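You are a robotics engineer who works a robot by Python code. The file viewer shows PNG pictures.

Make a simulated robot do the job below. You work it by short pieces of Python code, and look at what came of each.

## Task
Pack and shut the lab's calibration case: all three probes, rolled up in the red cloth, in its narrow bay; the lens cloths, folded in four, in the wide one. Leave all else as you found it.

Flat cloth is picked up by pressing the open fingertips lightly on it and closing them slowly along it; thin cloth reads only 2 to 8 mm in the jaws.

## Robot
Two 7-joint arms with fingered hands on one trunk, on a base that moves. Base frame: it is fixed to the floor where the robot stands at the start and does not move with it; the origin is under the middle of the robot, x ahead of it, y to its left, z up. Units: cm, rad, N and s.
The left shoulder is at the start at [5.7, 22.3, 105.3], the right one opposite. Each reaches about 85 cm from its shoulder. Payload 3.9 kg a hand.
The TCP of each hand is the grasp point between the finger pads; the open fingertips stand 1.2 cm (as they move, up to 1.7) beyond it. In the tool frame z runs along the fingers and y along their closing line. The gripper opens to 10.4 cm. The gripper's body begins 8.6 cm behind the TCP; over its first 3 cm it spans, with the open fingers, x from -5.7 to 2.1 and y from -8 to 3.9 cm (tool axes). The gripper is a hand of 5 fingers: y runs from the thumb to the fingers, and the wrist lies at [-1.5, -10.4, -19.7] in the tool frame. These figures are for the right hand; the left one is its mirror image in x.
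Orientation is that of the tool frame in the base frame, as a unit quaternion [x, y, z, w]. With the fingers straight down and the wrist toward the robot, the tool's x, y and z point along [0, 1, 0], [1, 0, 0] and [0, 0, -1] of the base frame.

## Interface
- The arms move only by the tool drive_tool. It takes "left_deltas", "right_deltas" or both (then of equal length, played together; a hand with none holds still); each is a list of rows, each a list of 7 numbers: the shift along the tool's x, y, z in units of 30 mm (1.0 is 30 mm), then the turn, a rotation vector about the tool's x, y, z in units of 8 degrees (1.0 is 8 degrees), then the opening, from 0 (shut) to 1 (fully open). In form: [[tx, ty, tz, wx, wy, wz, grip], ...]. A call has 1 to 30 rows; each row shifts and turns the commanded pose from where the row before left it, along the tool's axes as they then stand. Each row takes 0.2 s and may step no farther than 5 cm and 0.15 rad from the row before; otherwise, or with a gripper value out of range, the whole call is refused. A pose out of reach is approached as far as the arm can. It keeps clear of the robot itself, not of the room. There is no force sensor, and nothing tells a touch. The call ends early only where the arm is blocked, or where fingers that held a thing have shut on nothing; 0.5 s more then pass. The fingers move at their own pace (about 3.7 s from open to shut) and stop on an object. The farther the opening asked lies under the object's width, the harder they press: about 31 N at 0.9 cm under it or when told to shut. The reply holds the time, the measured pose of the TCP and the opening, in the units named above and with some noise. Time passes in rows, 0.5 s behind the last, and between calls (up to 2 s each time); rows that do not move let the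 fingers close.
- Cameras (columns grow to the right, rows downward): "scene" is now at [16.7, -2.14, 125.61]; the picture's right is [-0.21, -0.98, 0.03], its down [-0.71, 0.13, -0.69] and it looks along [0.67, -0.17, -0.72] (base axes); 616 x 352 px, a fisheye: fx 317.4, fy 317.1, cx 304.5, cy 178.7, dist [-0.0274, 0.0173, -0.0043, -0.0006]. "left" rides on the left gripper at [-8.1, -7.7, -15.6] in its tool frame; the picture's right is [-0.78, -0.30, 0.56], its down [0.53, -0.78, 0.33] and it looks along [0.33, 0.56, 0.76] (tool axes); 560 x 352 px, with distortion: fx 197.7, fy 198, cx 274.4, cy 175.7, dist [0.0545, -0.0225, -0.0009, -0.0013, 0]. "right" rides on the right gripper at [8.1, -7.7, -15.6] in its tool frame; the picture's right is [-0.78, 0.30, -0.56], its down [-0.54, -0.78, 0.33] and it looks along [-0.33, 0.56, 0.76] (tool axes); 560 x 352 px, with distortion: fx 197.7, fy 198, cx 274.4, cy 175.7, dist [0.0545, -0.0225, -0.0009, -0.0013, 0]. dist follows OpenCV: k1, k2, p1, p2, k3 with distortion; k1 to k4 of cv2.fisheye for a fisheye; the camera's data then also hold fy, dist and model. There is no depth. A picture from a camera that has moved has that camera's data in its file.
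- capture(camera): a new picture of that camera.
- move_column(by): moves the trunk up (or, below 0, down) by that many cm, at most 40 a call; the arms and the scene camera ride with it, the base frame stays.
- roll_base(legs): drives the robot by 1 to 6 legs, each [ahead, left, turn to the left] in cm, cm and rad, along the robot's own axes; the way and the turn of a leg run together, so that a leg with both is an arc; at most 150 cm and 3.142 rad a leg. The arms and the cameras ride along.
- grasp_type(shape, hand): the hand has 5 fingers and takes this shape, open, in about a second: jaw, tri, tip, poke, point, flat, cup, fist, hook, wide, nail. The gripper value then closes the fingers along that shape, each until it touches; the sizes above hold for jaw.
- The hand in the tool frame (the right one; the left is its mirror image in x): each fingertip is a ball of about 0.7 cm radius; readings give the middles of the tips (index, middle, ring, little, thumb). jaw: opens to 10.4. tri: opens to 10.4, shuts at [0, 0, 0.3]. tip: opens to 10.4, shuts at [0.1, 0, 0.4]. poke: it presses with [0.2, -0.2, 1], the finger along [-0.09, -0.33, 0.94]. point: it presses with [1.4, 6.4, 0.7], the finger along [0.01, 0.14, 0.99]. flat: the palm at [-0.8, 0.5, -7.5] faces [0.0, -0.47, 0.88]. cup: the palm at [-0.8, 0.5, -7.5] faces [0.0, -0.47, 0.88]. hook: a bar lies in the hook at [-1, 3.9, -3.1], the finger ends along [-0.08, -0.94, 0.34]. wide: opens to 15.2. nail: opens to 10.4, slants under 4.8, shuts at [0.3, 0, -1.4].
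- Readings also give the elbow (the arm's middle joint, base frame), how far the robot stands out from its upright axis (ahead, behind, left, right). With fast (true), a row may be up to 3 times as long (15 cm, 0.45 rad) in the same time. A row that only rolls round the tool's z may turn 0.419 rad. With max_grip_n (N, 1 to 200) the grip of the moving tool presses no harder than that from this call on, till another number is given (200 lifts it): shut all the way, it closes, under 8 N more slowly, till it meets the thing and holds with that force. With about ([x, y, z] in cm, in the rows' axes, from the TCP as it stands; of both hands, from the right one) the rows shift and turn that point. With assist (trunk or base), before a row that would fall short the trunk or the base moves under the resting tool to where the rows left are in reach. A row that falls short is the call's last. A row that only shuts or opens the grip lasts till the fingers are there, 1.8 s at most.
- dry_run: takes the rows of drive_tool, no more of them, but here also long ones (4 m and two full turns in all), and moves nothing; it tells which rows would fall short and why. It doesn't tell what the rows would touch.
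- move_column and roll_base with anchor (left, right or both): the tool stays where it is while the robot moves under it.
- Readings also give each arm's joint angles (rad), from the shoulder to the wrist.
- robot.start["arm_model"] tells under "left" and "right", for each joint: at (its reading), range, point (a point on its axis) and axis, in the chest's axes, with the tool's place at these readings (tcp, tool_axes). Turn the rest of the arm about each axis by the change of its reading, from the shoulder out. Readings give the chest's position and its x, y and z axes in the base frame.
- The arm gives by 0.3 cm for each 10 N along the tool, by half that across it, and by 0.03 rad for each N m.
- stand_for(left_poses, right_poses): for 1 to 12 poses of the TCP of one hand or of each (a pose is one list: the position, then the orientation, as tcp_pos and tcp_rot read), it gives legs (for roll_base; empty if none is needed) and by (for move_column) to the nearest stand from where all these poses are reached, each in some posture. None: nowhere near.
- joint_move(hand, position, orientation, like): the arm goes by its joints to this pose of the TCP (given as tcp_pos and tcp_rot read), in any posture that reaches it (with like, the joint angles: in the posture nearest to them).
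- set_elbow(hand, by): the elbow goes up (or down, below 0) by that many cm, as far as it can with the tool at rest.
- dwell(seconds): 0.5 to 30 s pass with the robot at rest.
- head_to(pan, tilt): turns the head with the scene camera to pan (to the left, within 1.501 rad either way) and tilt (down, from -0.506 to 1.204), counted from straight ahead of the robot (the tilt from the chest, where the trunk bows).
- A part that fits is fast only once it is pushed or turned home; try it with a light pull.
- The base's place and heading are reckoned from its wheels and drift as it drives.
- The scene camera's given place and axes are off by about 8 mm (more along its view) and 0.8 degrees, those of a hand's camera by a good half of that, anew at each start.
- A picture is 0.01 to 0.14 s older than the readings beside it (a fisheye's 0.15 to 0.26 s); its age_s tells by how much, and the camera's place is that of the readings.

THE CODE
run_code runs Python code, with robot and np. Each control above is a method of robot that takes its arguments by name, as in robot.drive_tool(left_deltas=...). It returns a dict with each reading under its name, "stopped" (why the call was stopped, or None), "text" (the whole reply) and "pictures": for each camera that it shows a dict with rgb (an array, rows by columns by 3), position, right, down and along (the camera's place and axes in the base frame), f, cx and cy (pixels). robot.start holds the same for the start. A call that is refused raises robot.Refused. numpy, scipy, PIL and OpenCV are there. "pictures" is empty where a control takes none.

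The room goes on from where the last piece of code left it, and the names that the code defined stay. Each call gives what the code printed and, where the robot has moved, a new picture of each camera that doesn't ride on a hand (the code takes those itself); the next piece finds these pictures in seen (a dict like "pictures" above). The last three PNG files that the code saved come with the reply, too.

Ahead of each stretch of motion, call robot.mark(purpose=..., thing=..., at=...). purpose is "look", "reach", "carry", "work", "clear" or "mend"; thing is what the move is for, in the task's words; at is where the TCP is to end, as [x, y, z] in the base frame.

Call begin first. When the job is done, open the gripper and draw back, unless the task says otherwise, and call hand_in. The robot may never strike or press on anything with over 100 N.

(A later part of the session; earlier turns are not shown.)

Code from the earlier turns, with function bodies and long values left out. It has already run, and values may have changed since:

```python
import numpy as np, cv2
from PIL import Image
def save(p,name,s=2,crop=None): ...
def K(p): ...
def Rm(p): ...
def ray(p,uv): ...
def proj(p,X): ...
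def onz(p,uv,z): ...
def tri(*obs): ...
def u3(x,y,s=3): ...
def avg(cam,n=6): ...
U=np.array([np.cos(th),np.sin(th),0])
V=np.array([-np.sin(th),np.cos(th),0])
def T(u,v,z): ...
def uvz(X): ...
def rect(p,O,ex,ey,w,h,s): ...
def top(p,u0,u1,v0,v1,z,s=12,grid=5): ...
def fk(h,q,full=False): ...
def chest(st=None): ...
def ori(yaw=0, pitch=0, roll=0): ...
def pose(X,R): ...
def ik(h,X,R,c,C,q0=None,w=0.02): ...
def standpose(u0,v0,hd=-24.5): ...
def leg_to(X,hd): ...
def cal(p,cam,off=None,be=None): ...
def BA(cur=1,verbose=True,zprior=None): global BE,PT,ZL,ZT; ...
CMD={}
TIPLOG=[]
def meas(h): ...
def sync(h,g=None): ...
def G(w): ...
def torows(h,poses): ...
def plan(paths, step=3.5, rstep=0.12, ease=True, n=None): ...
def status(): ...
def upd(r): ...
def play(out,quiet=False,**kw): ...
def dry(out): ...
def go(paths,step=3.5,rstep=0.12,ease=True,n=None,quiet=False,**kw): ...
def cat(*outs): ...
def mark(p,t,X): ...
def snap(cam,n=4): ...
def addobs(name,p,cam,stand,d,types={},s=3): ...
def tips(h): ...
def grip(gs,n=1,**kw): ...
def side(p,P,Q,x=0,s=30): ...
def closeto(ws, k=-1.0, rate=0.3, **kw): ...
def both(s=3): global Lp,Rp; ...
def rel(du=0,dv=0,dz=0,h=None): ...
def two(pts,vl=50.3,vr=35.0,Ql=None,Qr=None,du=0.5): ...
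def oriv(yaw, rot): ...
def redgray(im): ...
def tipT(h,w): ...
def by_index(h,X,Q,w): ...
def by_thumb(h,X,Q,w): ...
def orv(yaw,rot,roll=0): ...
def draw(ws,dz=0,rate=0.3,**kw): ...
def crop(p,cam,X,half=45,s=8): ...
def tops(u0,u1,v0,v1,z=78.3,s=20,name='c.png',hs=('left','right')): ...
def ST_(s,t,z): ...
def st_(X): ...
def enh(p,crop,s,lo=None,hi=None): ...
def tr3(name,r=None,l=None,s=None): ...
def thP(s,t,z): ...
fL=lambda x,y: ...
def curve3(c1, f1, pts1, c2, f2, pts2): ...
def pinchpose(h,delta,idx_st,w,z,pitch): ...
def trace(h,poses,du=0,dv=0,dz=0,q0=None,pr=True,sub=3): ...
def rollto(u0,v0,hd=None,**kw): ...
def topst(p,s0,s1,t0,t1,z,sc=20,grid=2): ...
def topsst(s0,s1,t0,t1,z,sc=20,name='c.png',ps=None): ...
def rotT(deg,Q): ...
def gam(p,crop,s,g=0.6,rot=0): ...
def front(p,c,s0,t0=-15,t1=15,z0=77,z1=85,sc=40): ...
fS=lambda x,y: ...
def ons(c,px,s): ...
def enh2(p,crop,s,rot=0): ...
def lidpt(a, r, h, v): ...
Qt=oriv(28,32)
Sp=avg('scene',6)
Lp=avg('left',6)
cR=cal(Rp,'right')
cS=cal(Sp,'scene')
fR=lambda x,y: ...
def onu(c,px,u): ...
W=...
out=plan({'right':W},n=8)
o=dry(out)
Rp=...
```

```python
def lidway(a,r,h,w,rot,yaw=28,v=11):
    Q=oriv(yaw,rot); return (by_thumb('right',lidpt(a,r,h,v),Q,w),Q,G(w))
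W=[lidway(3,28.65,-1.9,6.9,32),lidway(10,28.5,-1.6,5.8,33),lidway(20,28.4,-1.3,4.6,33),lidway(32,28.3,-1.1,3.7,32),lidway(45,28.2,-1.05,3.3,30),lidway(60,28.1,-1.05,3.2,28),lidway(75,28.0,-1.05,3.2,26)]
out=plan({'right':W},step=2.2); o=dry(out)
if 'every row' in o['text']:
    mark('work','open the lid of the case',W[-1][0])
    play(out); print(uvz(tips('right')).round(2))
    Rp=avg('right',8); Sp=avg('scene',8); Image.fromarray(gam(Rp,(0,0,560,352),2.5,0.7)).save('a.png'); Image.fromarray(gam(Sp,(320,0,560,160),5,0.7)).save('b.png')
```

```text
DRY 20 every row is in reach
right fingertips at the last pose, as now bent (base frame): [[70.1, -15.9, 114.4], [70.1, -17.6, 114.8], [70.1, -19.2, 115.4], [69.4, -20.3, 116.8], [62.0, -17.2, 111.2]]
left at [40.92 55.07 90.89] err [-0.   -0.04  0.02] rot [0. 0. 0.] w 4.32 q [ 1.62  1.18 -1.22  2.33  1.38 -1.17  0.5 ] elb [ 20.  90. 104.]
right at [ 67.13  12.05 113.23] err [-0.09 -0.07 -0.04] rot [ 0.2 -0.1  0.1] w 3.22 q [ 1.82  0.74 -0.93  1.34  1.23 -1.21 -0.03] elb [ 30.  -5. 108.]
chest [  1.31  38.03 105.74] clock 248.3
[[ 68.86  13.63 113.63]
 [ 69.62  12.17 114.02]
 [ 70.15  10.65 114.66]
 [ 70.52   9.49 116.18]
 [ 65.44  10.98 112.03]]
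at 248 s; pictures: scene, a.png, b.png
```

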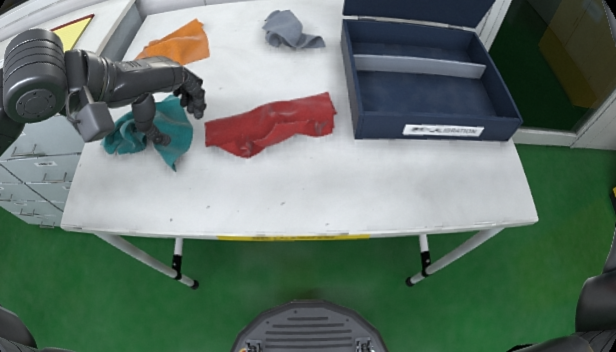

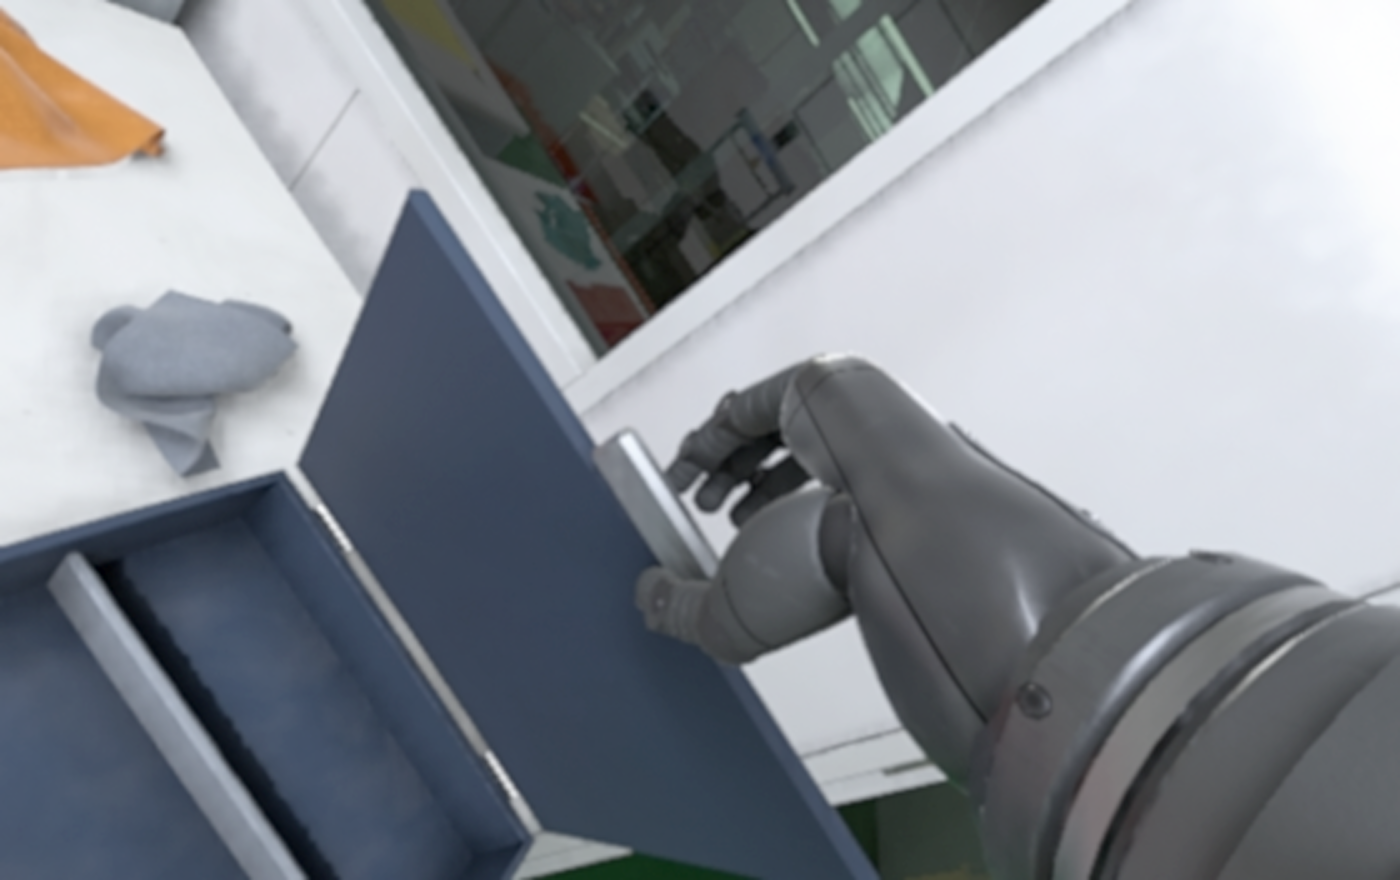

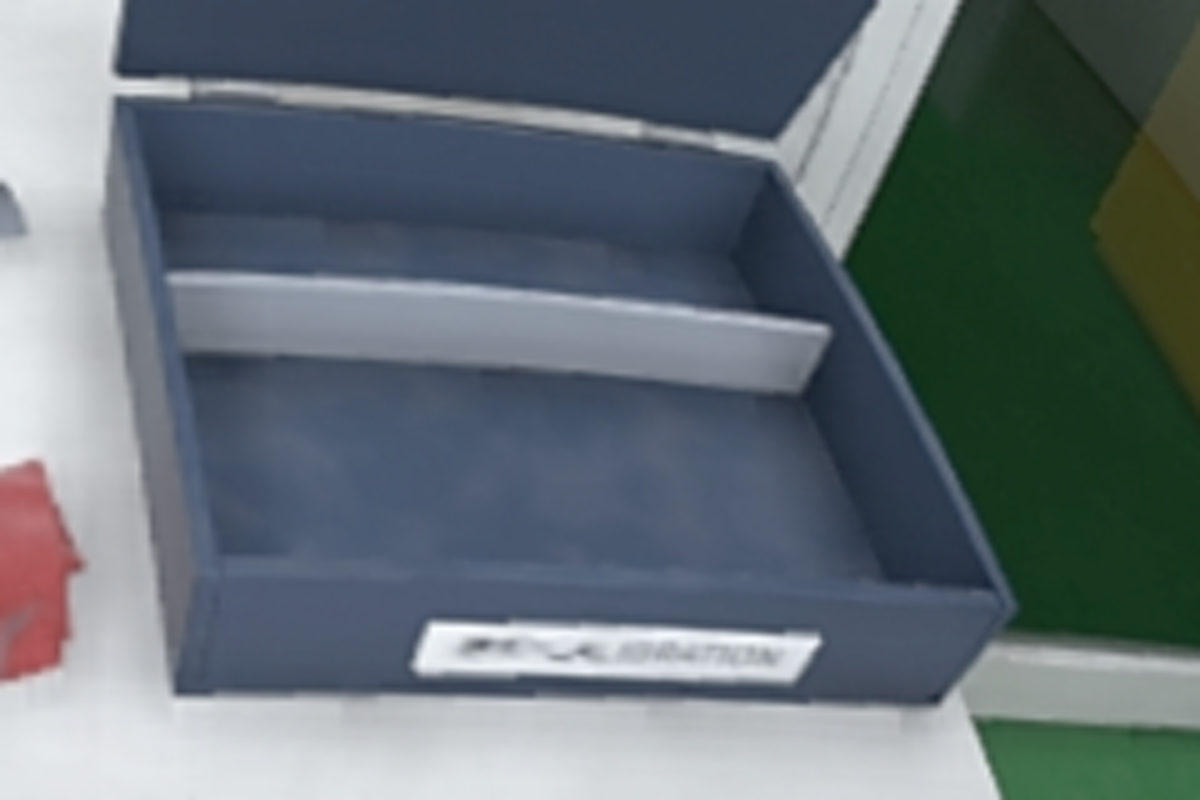

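```python
cR=cal(Rp,'right'); cS=cal(Sp,'scene')
def onv(c,px,v):
    d=ray(c,px); p=c['position']; k=(v-p@V)/(d@V); return uvz(p+d*k)
f=lambda x,y:u3(x,y,2.5)
print('cam',uvz(cR['position']))
for nm,px,v in(('lid front-left under',(410,192),28.35),('lid front-left top',(424,190),28.35),('lid back-left under',(298,463),28.35),('tab left root under',(595,455),16.45),('tab left end',(626,431),16.45)): print(nm,onv(cR,f(*px),v).round(2))
print('wall back-left top',uvz(onz(cR,f(285,470),84.9)).round(2),'inner',uvz(onz(cR,f(277,481),84.9)).round(2),'back-right',uvz(onz(cR,f(535,838),84.9)).round(2))
print('floor back-left',[uvz(onz(cR,f(245,517),z)).round(2) for z in(78.5,79,79.5)])
g=lambda x,y:(u3(x,y,5)[0]+320,u3(x,y,5)[1])
for nm,r_,s_ in(('div top L',(75,553),(168,274)),('div foot L',(48,583),(183,352)),('floor back-left',(245,517),(160,212)),('wall back-left',(285,470),(115,97)),('floor back-right',(472,855),(735,255))):
    X,e=tri((cR,f(*r_)),(cS,g(*s_))); print(nm,uvz(X).round(2),e)
print('div top R',onv(cS,g(830,325),-3.8).round(2),'foot R',onv(cS,g(803,395),-3.8).round(2))
print('div top by z',[ (z,uvz(onz(cS,g(500,288),z)).round(2)[0],uvz(onz(cR,f(200,725),z)).round(2)[0]) for z in(81.5,82,82.5,83,83.5)])
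print('div foot by z',[ (z,uvz(onz(cS,g(500,368),z)).round(2)[0],uvz(onz(cR,f(150,735),z)).round(2)[0]) for z in(78.5,79,79.5)])
Image.fromarray(gam(Rp,(0,90,150,210),9,0.8)).save('a.png')
```

```text
cam [ 49.95  15.42 123.06]
lid front-left under [ 66.71  28.35 111.97]
lid front-left top [ 67.18  28.35 112.24]
lid back-left under [75.1  28.35 85.24]
tab left root under [ 72.12  16.45 108.78]
tab left end [ 69.81  16.45 112.33]
wall back-left top [74.29 28.22 84.9 ] inner [73.41 27.59 84.9 ] back-right [73.99 -4.53 84.9 ]
floor back-left [array([73.98, 27.61, 78.5 ]), array([73.71, 27.48, 79.  ]), array([73.44, 27.34, 79.5 ])]
div top L [63.64 27.32 83.18] [1.7, 1.1]
div foot L [62.9  26.79 79.87] [4.8, 3.0]
floor back-left [72.59 26.56 80.08] [4.2, 3.1]
wall back-left [74.33 28.23 84.79] [0.1, 0.1]
floor back-right [72.96 -3.76 79.25] [1.1, 0.7]
div top R [63.53 -3.8  83.02] foot R [62.94 -3.8  78.99]
div top by z [(81.5, np.float64(65.57), np.float64(64.43)), (82, np.float64(64.95), np.float64(64.26)), (82.5, np.float64(64.34), np.float64(64.08)), (83, np.float64(63.73), np.float64(63.91)), (83.5, np.float64(63.11), np.float64(63.73))]
div foot by z [(78.5, np.float64(63.57), np.float64(63.52)), (79, np.float64(63.02), np.float64(63.37)), (79.5, np.float64(62.47), np.float64(63.22))]
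at 248 s; pictures: a.png
```

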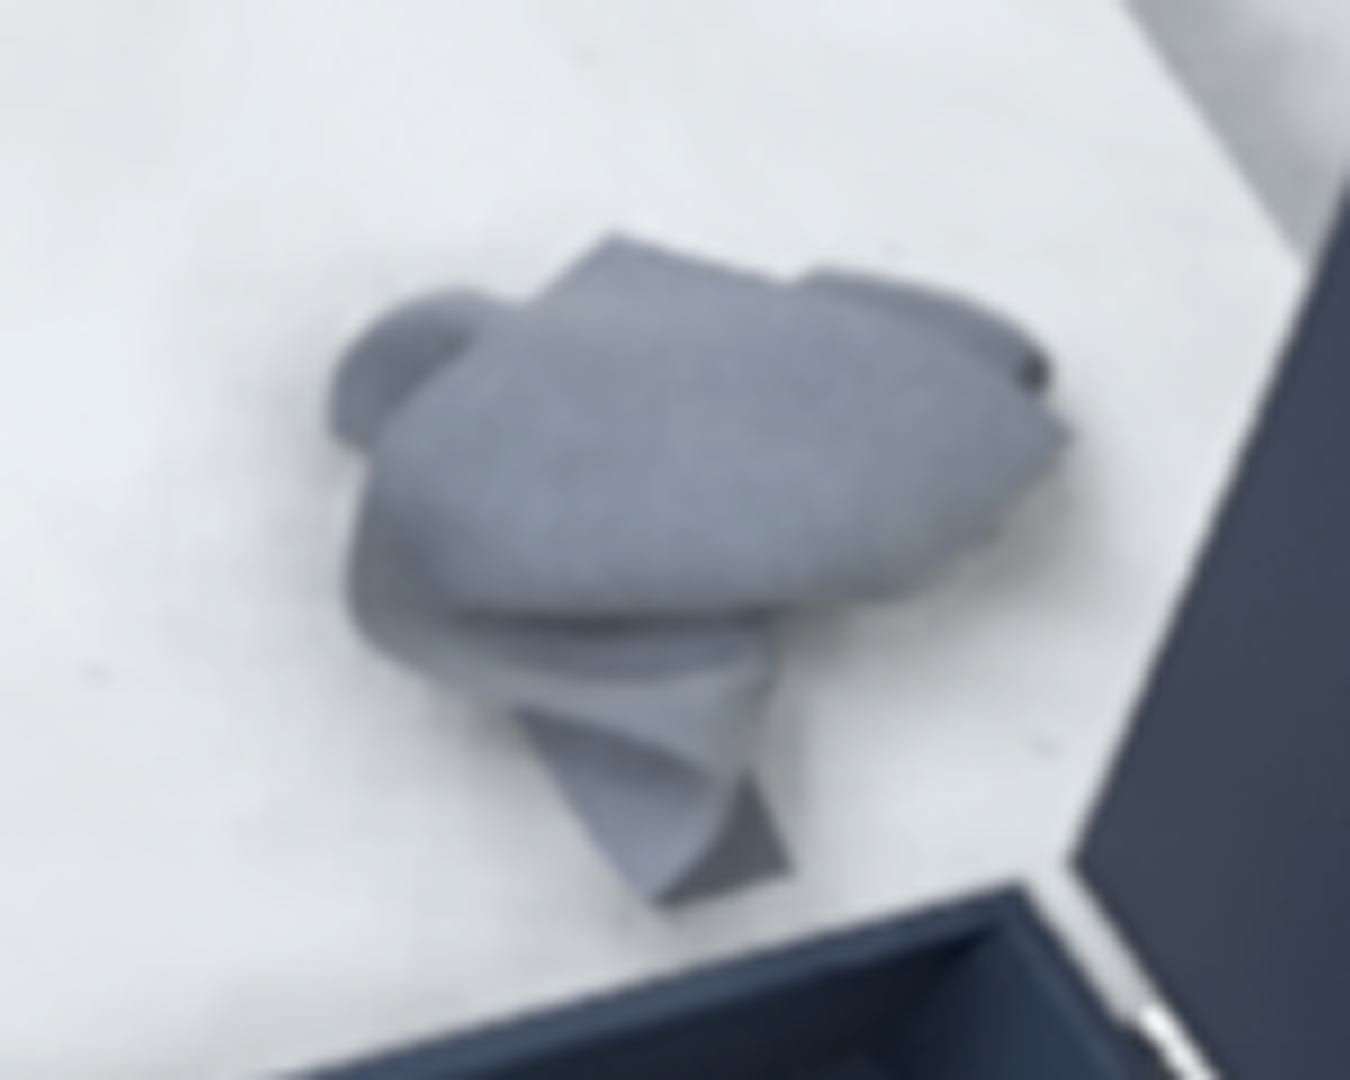

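```python
HU,HZ=74.7,85.4
W=[lidway(80,28.0,-1.1,3.2,27),lidway(89,27.7,-1.1,3.2,28),lidway(97,27.4,-1.1,3.2,29)]
out=plan({'right':W},step=1.8); o=dry(out)
def lidangle():
    global Rp
    Rp=avg('right',6); c=cal(Rp,'right'); im=gam(Rp,(0,0,560,352),2.5,0.7)
    for a in range(90,121,5):
        q=proj(c,np.array([lidpt(a,r,-0.3,28.35) for r in(0.5,14,28.5)]))*2.5+0.75
        cv2.circle(im,tuple(int(x) for x in q[2]),3,(255,0,0),-1); cv2.putText(im,str(a),(int(q[2][0])+4,int(q[2][1])-4),0,0.45,(255,0,0),1)
    Image.fromarray(im).save('a.png')
if 'every row' in o['text']:
    mark('work','open the lid of the case',W[-1][0])
    play(out); print(uvz(tips('right')).round(2)); lidangle(); Image.fromarray(gam(Rp,(220,140,340,260),8,0.7)).save('b.png')
```

```text
DRY 8 every row is in reach
right fingertips at the last pose, as now bent (base frame): [[78.7, -20.8, 114.5], [78.7, -22.5, 114.9], [78.6, -24.0, 115.7], [78.3, -25.2, 117.2], [74.6, -21.9, 112.8]]
left at [40.92 55.1  90.89] err [-0.   -0.01  0.02] rot [0. 0. 0.] w 4.32 q [ 1.62  1.18 -1.22  2.34  1.38 -1.17  0.5 ] elb [ 20.  90. 104.]
right at [ 78.62  12.12 114.04] err [-0.03 -0.01  0.02] rot [ 0.1 -0.   0.1] w 3.31 q [ 1.94  0.38 -0.9   0.58  1.25 -1.02 -0.48] elb [ 35.   5. 112.]
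chest [  1.36  38.06 105.74] clock 250.9
[[ 80.47  13.76 114.61]
 [ 81.08  12.24 114.95]
 [ 81.57  10.71 115.62]
 [ 81.87   9.56 117.17]
 [ 76.96  11.   112.72]]
at 251 s; pictures: scene, a.png, b.png
```

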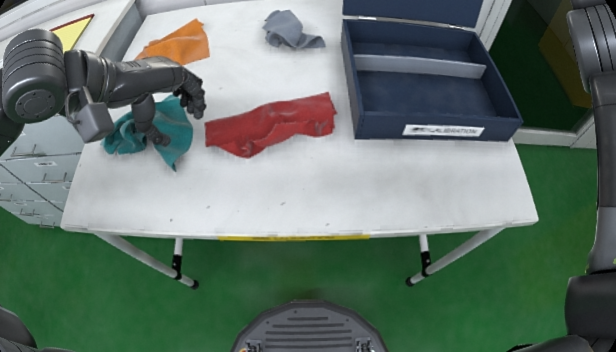

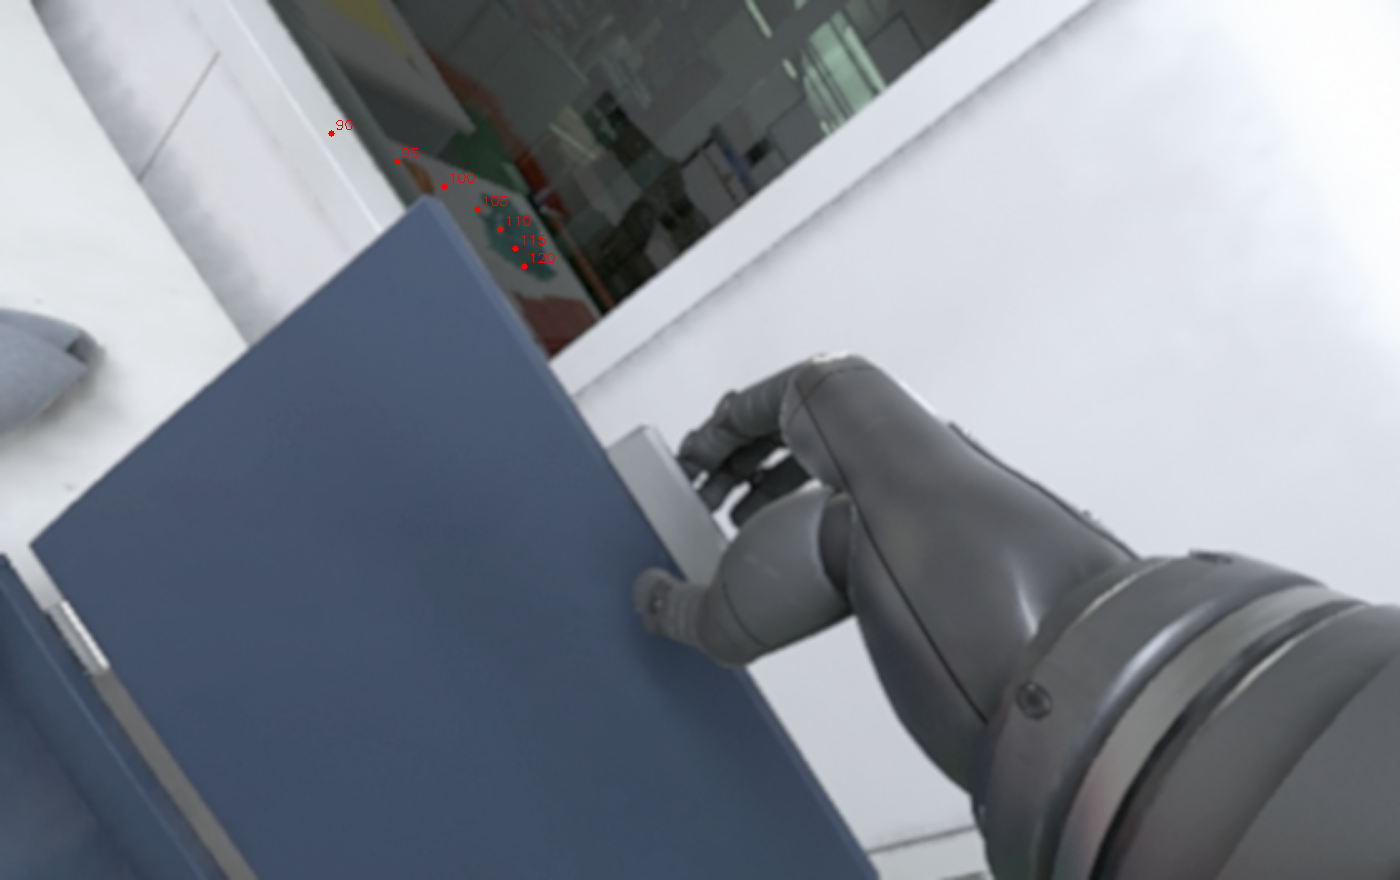

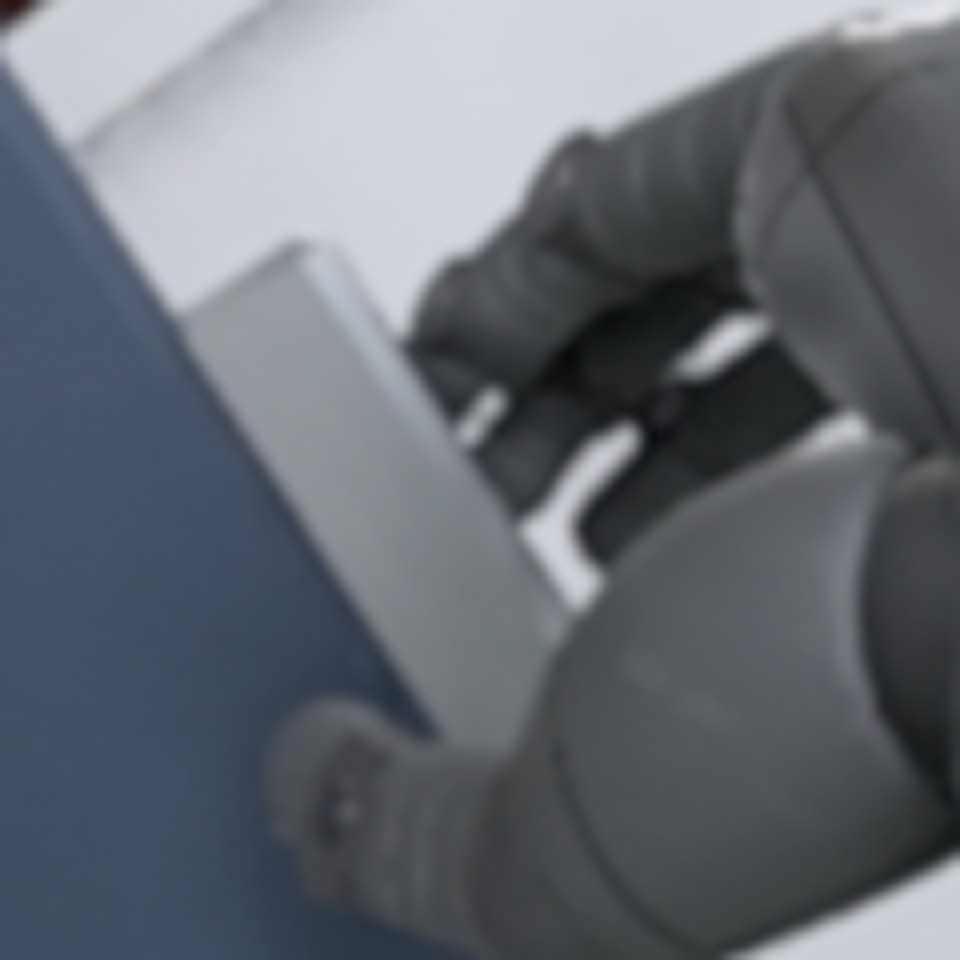

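```python
print([(w,np.round(t,1).tolist()) for h,s,w,t in TIPLOG if h=='right' and s=='jaw' and w>6.5][-3:])
def idxway(a,w,rot,r=29.4):
    Q=oriv(28,rot); P_=by_index('right',lidpt(a,r,1.4,13.8),Q,w); th_=uvz(P_+Q@tipT('right',w)[1]); d=th_[[0,2]]-[HU,HZ]
    print(a,w,'thumb',th_.round(1),'its lid angle',round(np.degrees(np.arctan2(d[1],-d[0])+1.1/np.linalg.norm(d)),1),'tcp',uvz(P_).round(1)); return (P_,Q,G(w))
W=[idxway(101.5,5.2,30),idxway(105,7.7,31),idxway(108.5,10.2,32)]
out=plan({'right':W},n=14,ease=False); o=dry(out)
```

```text
[(8.36, [[0.6, 4.9, 0.4], [-1.1, 4.9, 0.4], [-2.8, 5.0, 0.0], [-4.1, 5.0, -1.5], [0.0, -5.0, 0.4]]), (8.36, [[0.6, 4.9, 0.4], [-1.1, 4.9, 0.4], [-2.8, 5.0, 0.0], [-4.1, 5.0, -1.5], [0.0, -5.0, 0.4]]), (7.15, [[0.6, 4.2, 0.3], [-1.1, 4.2, 0.4], [-2.8, 4.4, 0.2], [-4.2, 4.1, -1.2], [0.0, -4.6, 0.3]])]
101.5 5.2 thumb [ 77.   10.1 111.2] its lid angle 97.6 tcp [ 79.5  11.7 112.9]
105 7.7 thumb [ 76.9   9.  109.5] its lid angle 97.8 tcp [ 80.3  11.1 111.8]
108.5 10.2 thumb [ 76.8   7.8 107.6] its lid angle 98.2 tcp [ 81.1  10.5 110.6]
DRY 14 every row is in reach
right fingertips at the last pose, as now bent (base frame): [[80.3, -23.2, 111.2], [80.2, -24.9, 111.6], [80.0, -26.4, 112.4], [79.7, -27.6, 113.9], [76.1, -24.3, 109.2]]
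at 251 s; pictures: scene
```

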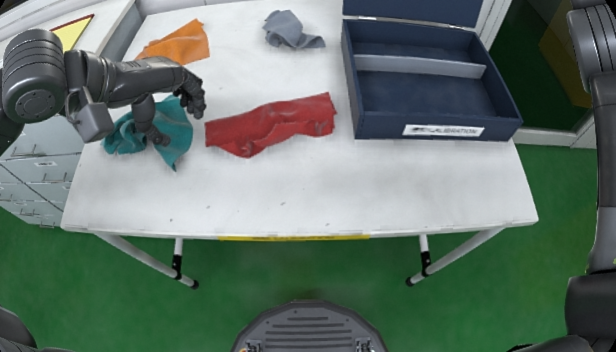

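```python
play(out); print(uvz(tips('right')).round(2)); lidangle(); Image.fromarray(gam(Rp,(200,110,360,270),6,0.7)).save('b.png')
```

```text
left at [40.92 55.08 90.89] err [ 0.   -0.03  0.02] rot [0. 0. 0.] w 4.32 q [ 1.62  1.18 -1.22  2.34  1.38 -1.17  0.5 ] elb [ 20.  90. 104.]
right at [ 80.96  10.53 110.57] err [-0.09 -0.01 -0.02] rot [-0.1  0.   0.1] w 9.85 q [ 1.87  0.37 -0.86  0.52  1.27 -0.91 -0.59] elb [ 35.   5. 111.]
chest [  1.36  38.04 105.74] clock 253.9
[[ 85.14  13.83 112.86]
 [ 86.03  12.28 113.2 ]
 [ 86.54  10.93 114.05]
 [ 85.87   9.39 115.79]
 [ 76.71   7.8  107.62]]
at 254 s; pictures: scene, a.png, b.png
```

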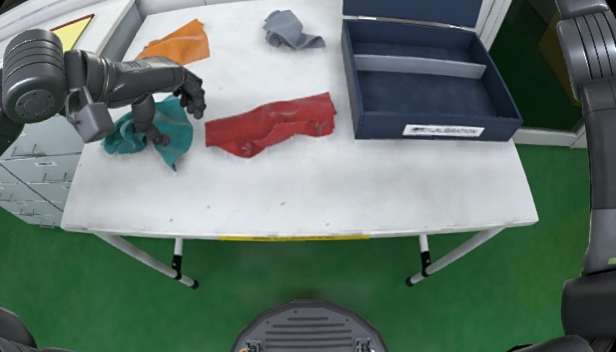

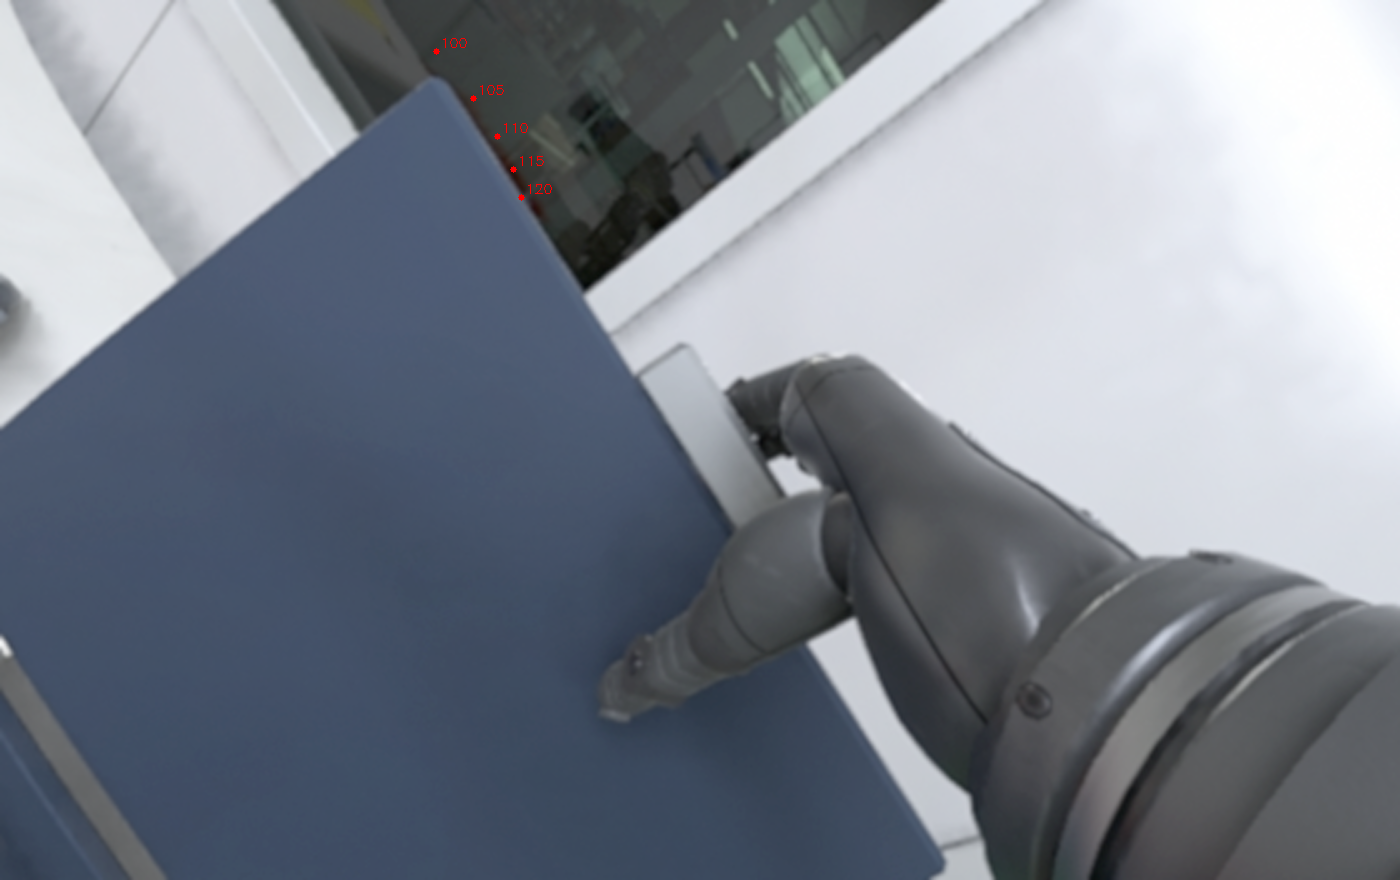

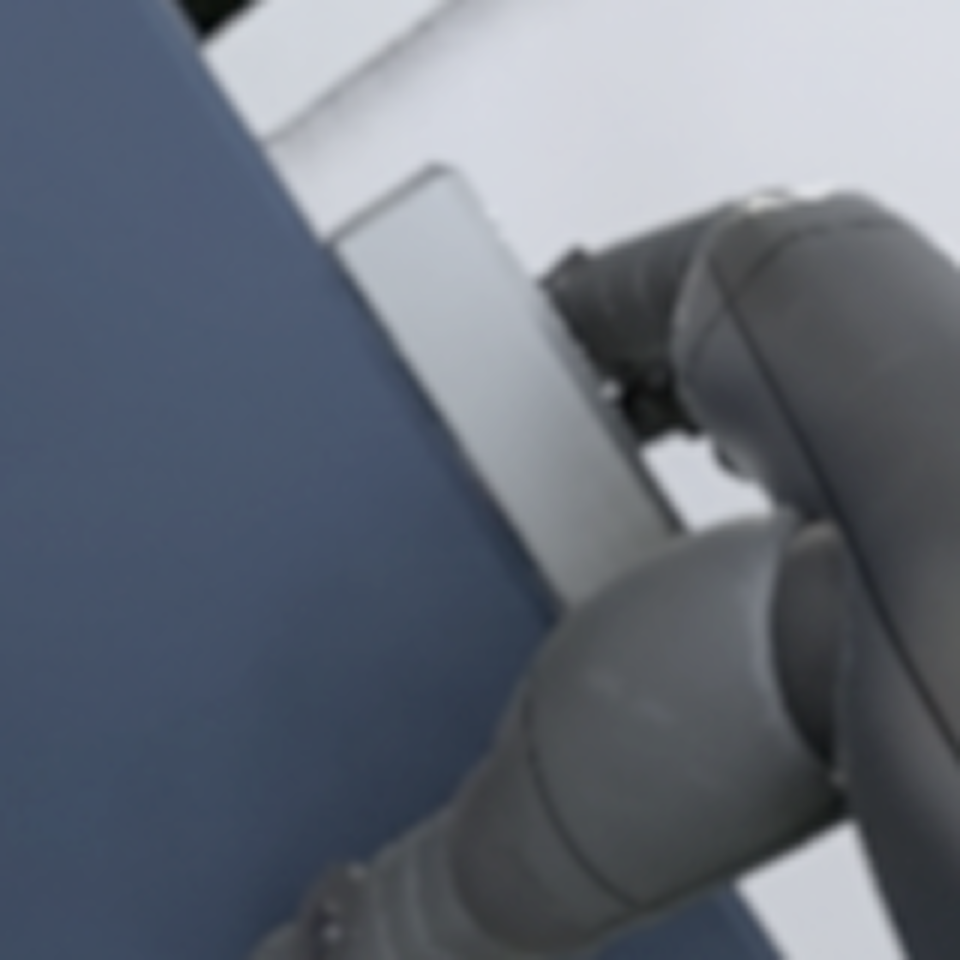

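```python
c=cal(Rp,'right'); X=onv(c,u3(430,77,2.5),28.35); print('lid corner',X.round(2),np.degrees(np.arctan2(X[2]-HZ,HU-X[0])))
WI=9.5; Qi=ori(20,-1.5,4)
def midP(s,t,z,Q=None,w=None):
    Q=Qi if Q is None else Q; w=WI if w is None else w
    return ST_(s,t,z)-Q@np.array([-1.1,0.7+w/2,0.38])
p0=uvz(CMD['right'][0])
P={'right':[(T(p0[0]-1.5,p0[1],p0[2]+5.5),None,None),(T(73,12,117.5),oriv(28,28),G(WI)),(T(60,24,108),oriv(24,14),None),(midP(0.5,-0.5,88),Qi,None),(midP(1.0,-0.5,84.5),None,None)],
   'left':[(T(41.3,56,91),None,None),(T(42,59,92),None,None),(T(44,66,93),None,None),(T(45,70,94),ori(-25,1),None),(T(45,70,94),None,None)]}
out=plan(P,step=3.8); o=dry(out)
print([uvz(Pq+Qq@np.array([0.6,5.6,0.4])).round(1).tolist() for Pq,Qq,g in out['right'][:8]])
```

```text
lid corner [ 79.8   28.35 112.69] 100.57750148909777
DRY 22 every row is in reach
left fingertips at the last pose, as now bent (base frame): [[71.3, 42.4, 93.7], [72.6, 43.6, 93.7], [73.9, 44.6, 94.0], [75.1, 45.4, 95.3], [67.9, 47.3, 93.7]]
right fingertips at the last pose, as now bent (base frame): [[64.0, 20.2, 84.7], [63.8, 18.5, 84.5], [63.8, 16.8, 84.7], [63.4, 15.2, 86.5], [52.4, 20.5, 85.0]]
[[84.9, 13.7, 115.4], [84.2, 13.7, 117.5], [83.1, 13.8, 118.5], [80.7, 14.2, 119.1], [77.7, 15.0, 119.3], [75.4, 16.1, 118.9], [73.2, 17.7, 117.7], [70.9, 19.8, 115.8]]
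at 254 s; pictures: scene
```

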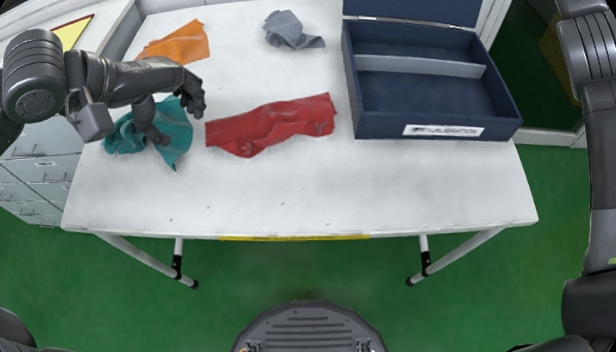

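```python
mark('reach','outer edge of the red cloth roll',P['right'][-1][0])
play(out)
Rp=avg('right',10); Lp=avg('left',10); Sp=avg('scene',10)
save(Rp,'a.png',3,(0,0,420,352)); save(Lp,'b.png',3,(140,0,560,352))
topsst(-9,9,-15,15,80.2,22)
print(st_(tips('right')).round(2))
```

```text
left at [44.95 69.93 94.02] err [-0.05 -0.07  0.02] rot [-0.2  0.1 -0. ] w 4.32 q [ 1.6   1.43 -1.13  2.09  1.55 -1.21  0.25] elb [ 12.  92. 105.]
right at [44.6  42.31 85.07] err [-0.04 -0.   -0.03] rot [-0.2 -0.2  0. ] w 9.46 q [ 1.51  0.33 -1.34  2.01  0.87 -1.54  1.24] elb [36.  6. 98.]
chest [  1.27  38.19 105.72] clock 259.5
[[  0.9    1.14  84.61]
 [  1.08  -0.52  84.44]
 [  1.04  -2.07  84.79]
 [  0.91  -3.84  86.34]
 [-10.08   0.56  84.96]]
at 259 s; pictures: scene, a.png, b.png, c.png
```

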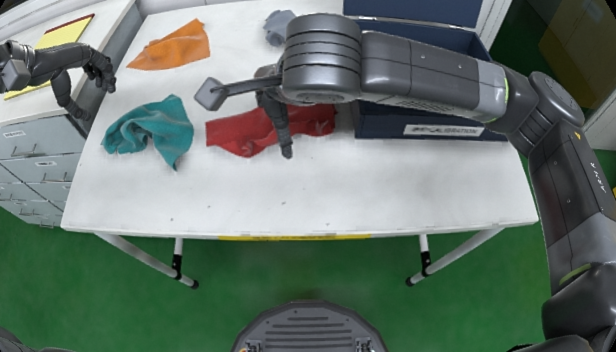

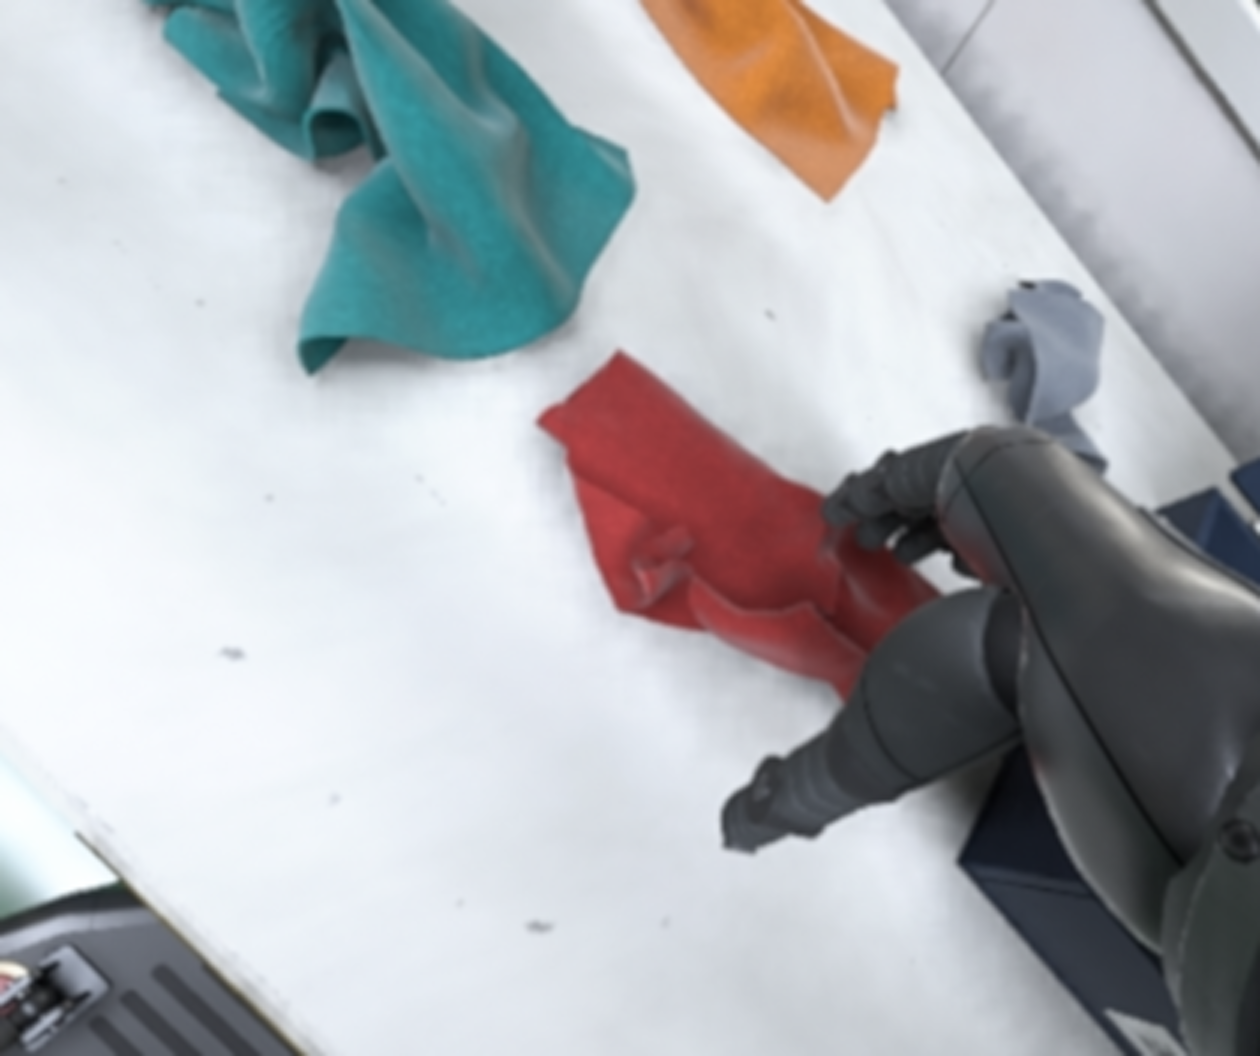

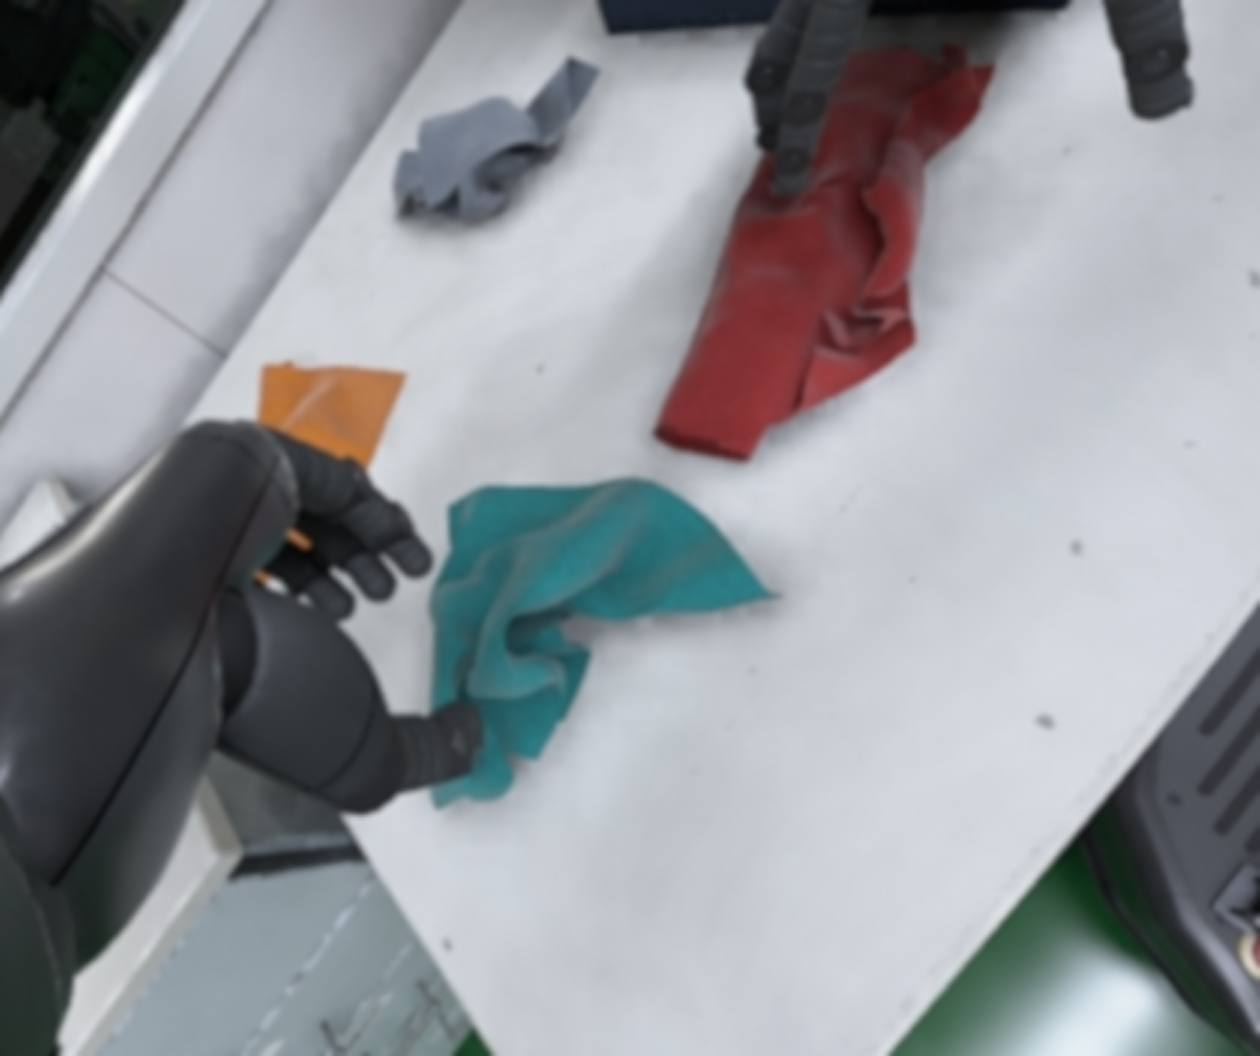

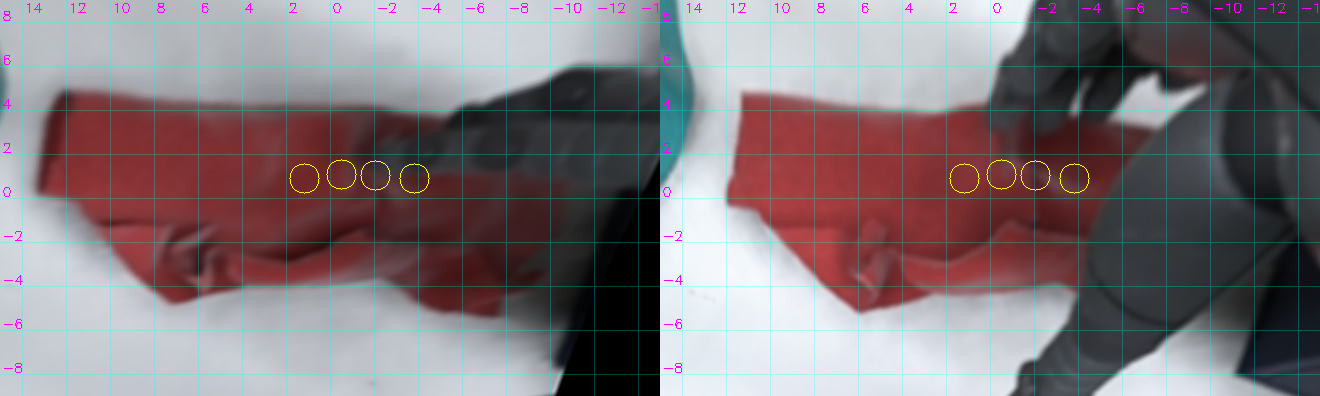

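```python
path=[(0.8,81.9),(-0.6,81.25),(-1.7,80.75),(-2.4,79.9),(-3.1,79.3),(-4.5,79.12),(-8.3,79.1),(-9.3,80.0),(-9.0,82.5)]
P={'right':[(midP(s,-0.5,z),None,None) for s,z in path]}
out=plan(P,step=0.9); o=dry(out)
if 'every row' in o['text']:
    mark('work','smooth the outer edge of the red cloth roll',P['right'][-3][0])
    play(out)
    Rp=avg('right',10); Lp=avg('left',10); Sp=avg('scene',10)
    save(Rp,'a.png',5,(170,70,400,290)); save(Lp,'b.png',5,(320,0,520,190))
    topsst(-13,7,-15,15,79.0,22)
```

```text
DRY 22 every row is in reach
right fingertips at the last pose, as now bent (base frame): [[53.6, 21.0, 82.6], [53.6, 19.3, 82.4], [53.4, 17.7, 82.7], [53.1, 16.0, 84.3], [42.6, 21.3, 82.9]]
left at [44.95 69.94 94.03] err [-0.05 -0.06  0.03] rot [-0.1  0.  -0. ] w 4.32 q [ 1.6   1.43 -1.13  2.09  1.55 -1.21  0.25] elb [ 12.  92. 105.]
right at [35.21 38.96 83.09] err [-0.03  0.06 -0.01] rot [-0.2 -0.2  0. ] w 9.46 q [ 1.44  0.41 -1.39  2.36  0.79 -1.7   1.46] elb [34.  4. 96.]
chest [  1.24  38.18 105.73] clock 264.2
at 264 s; pictures: scene, a.png, b.png, c.png
```

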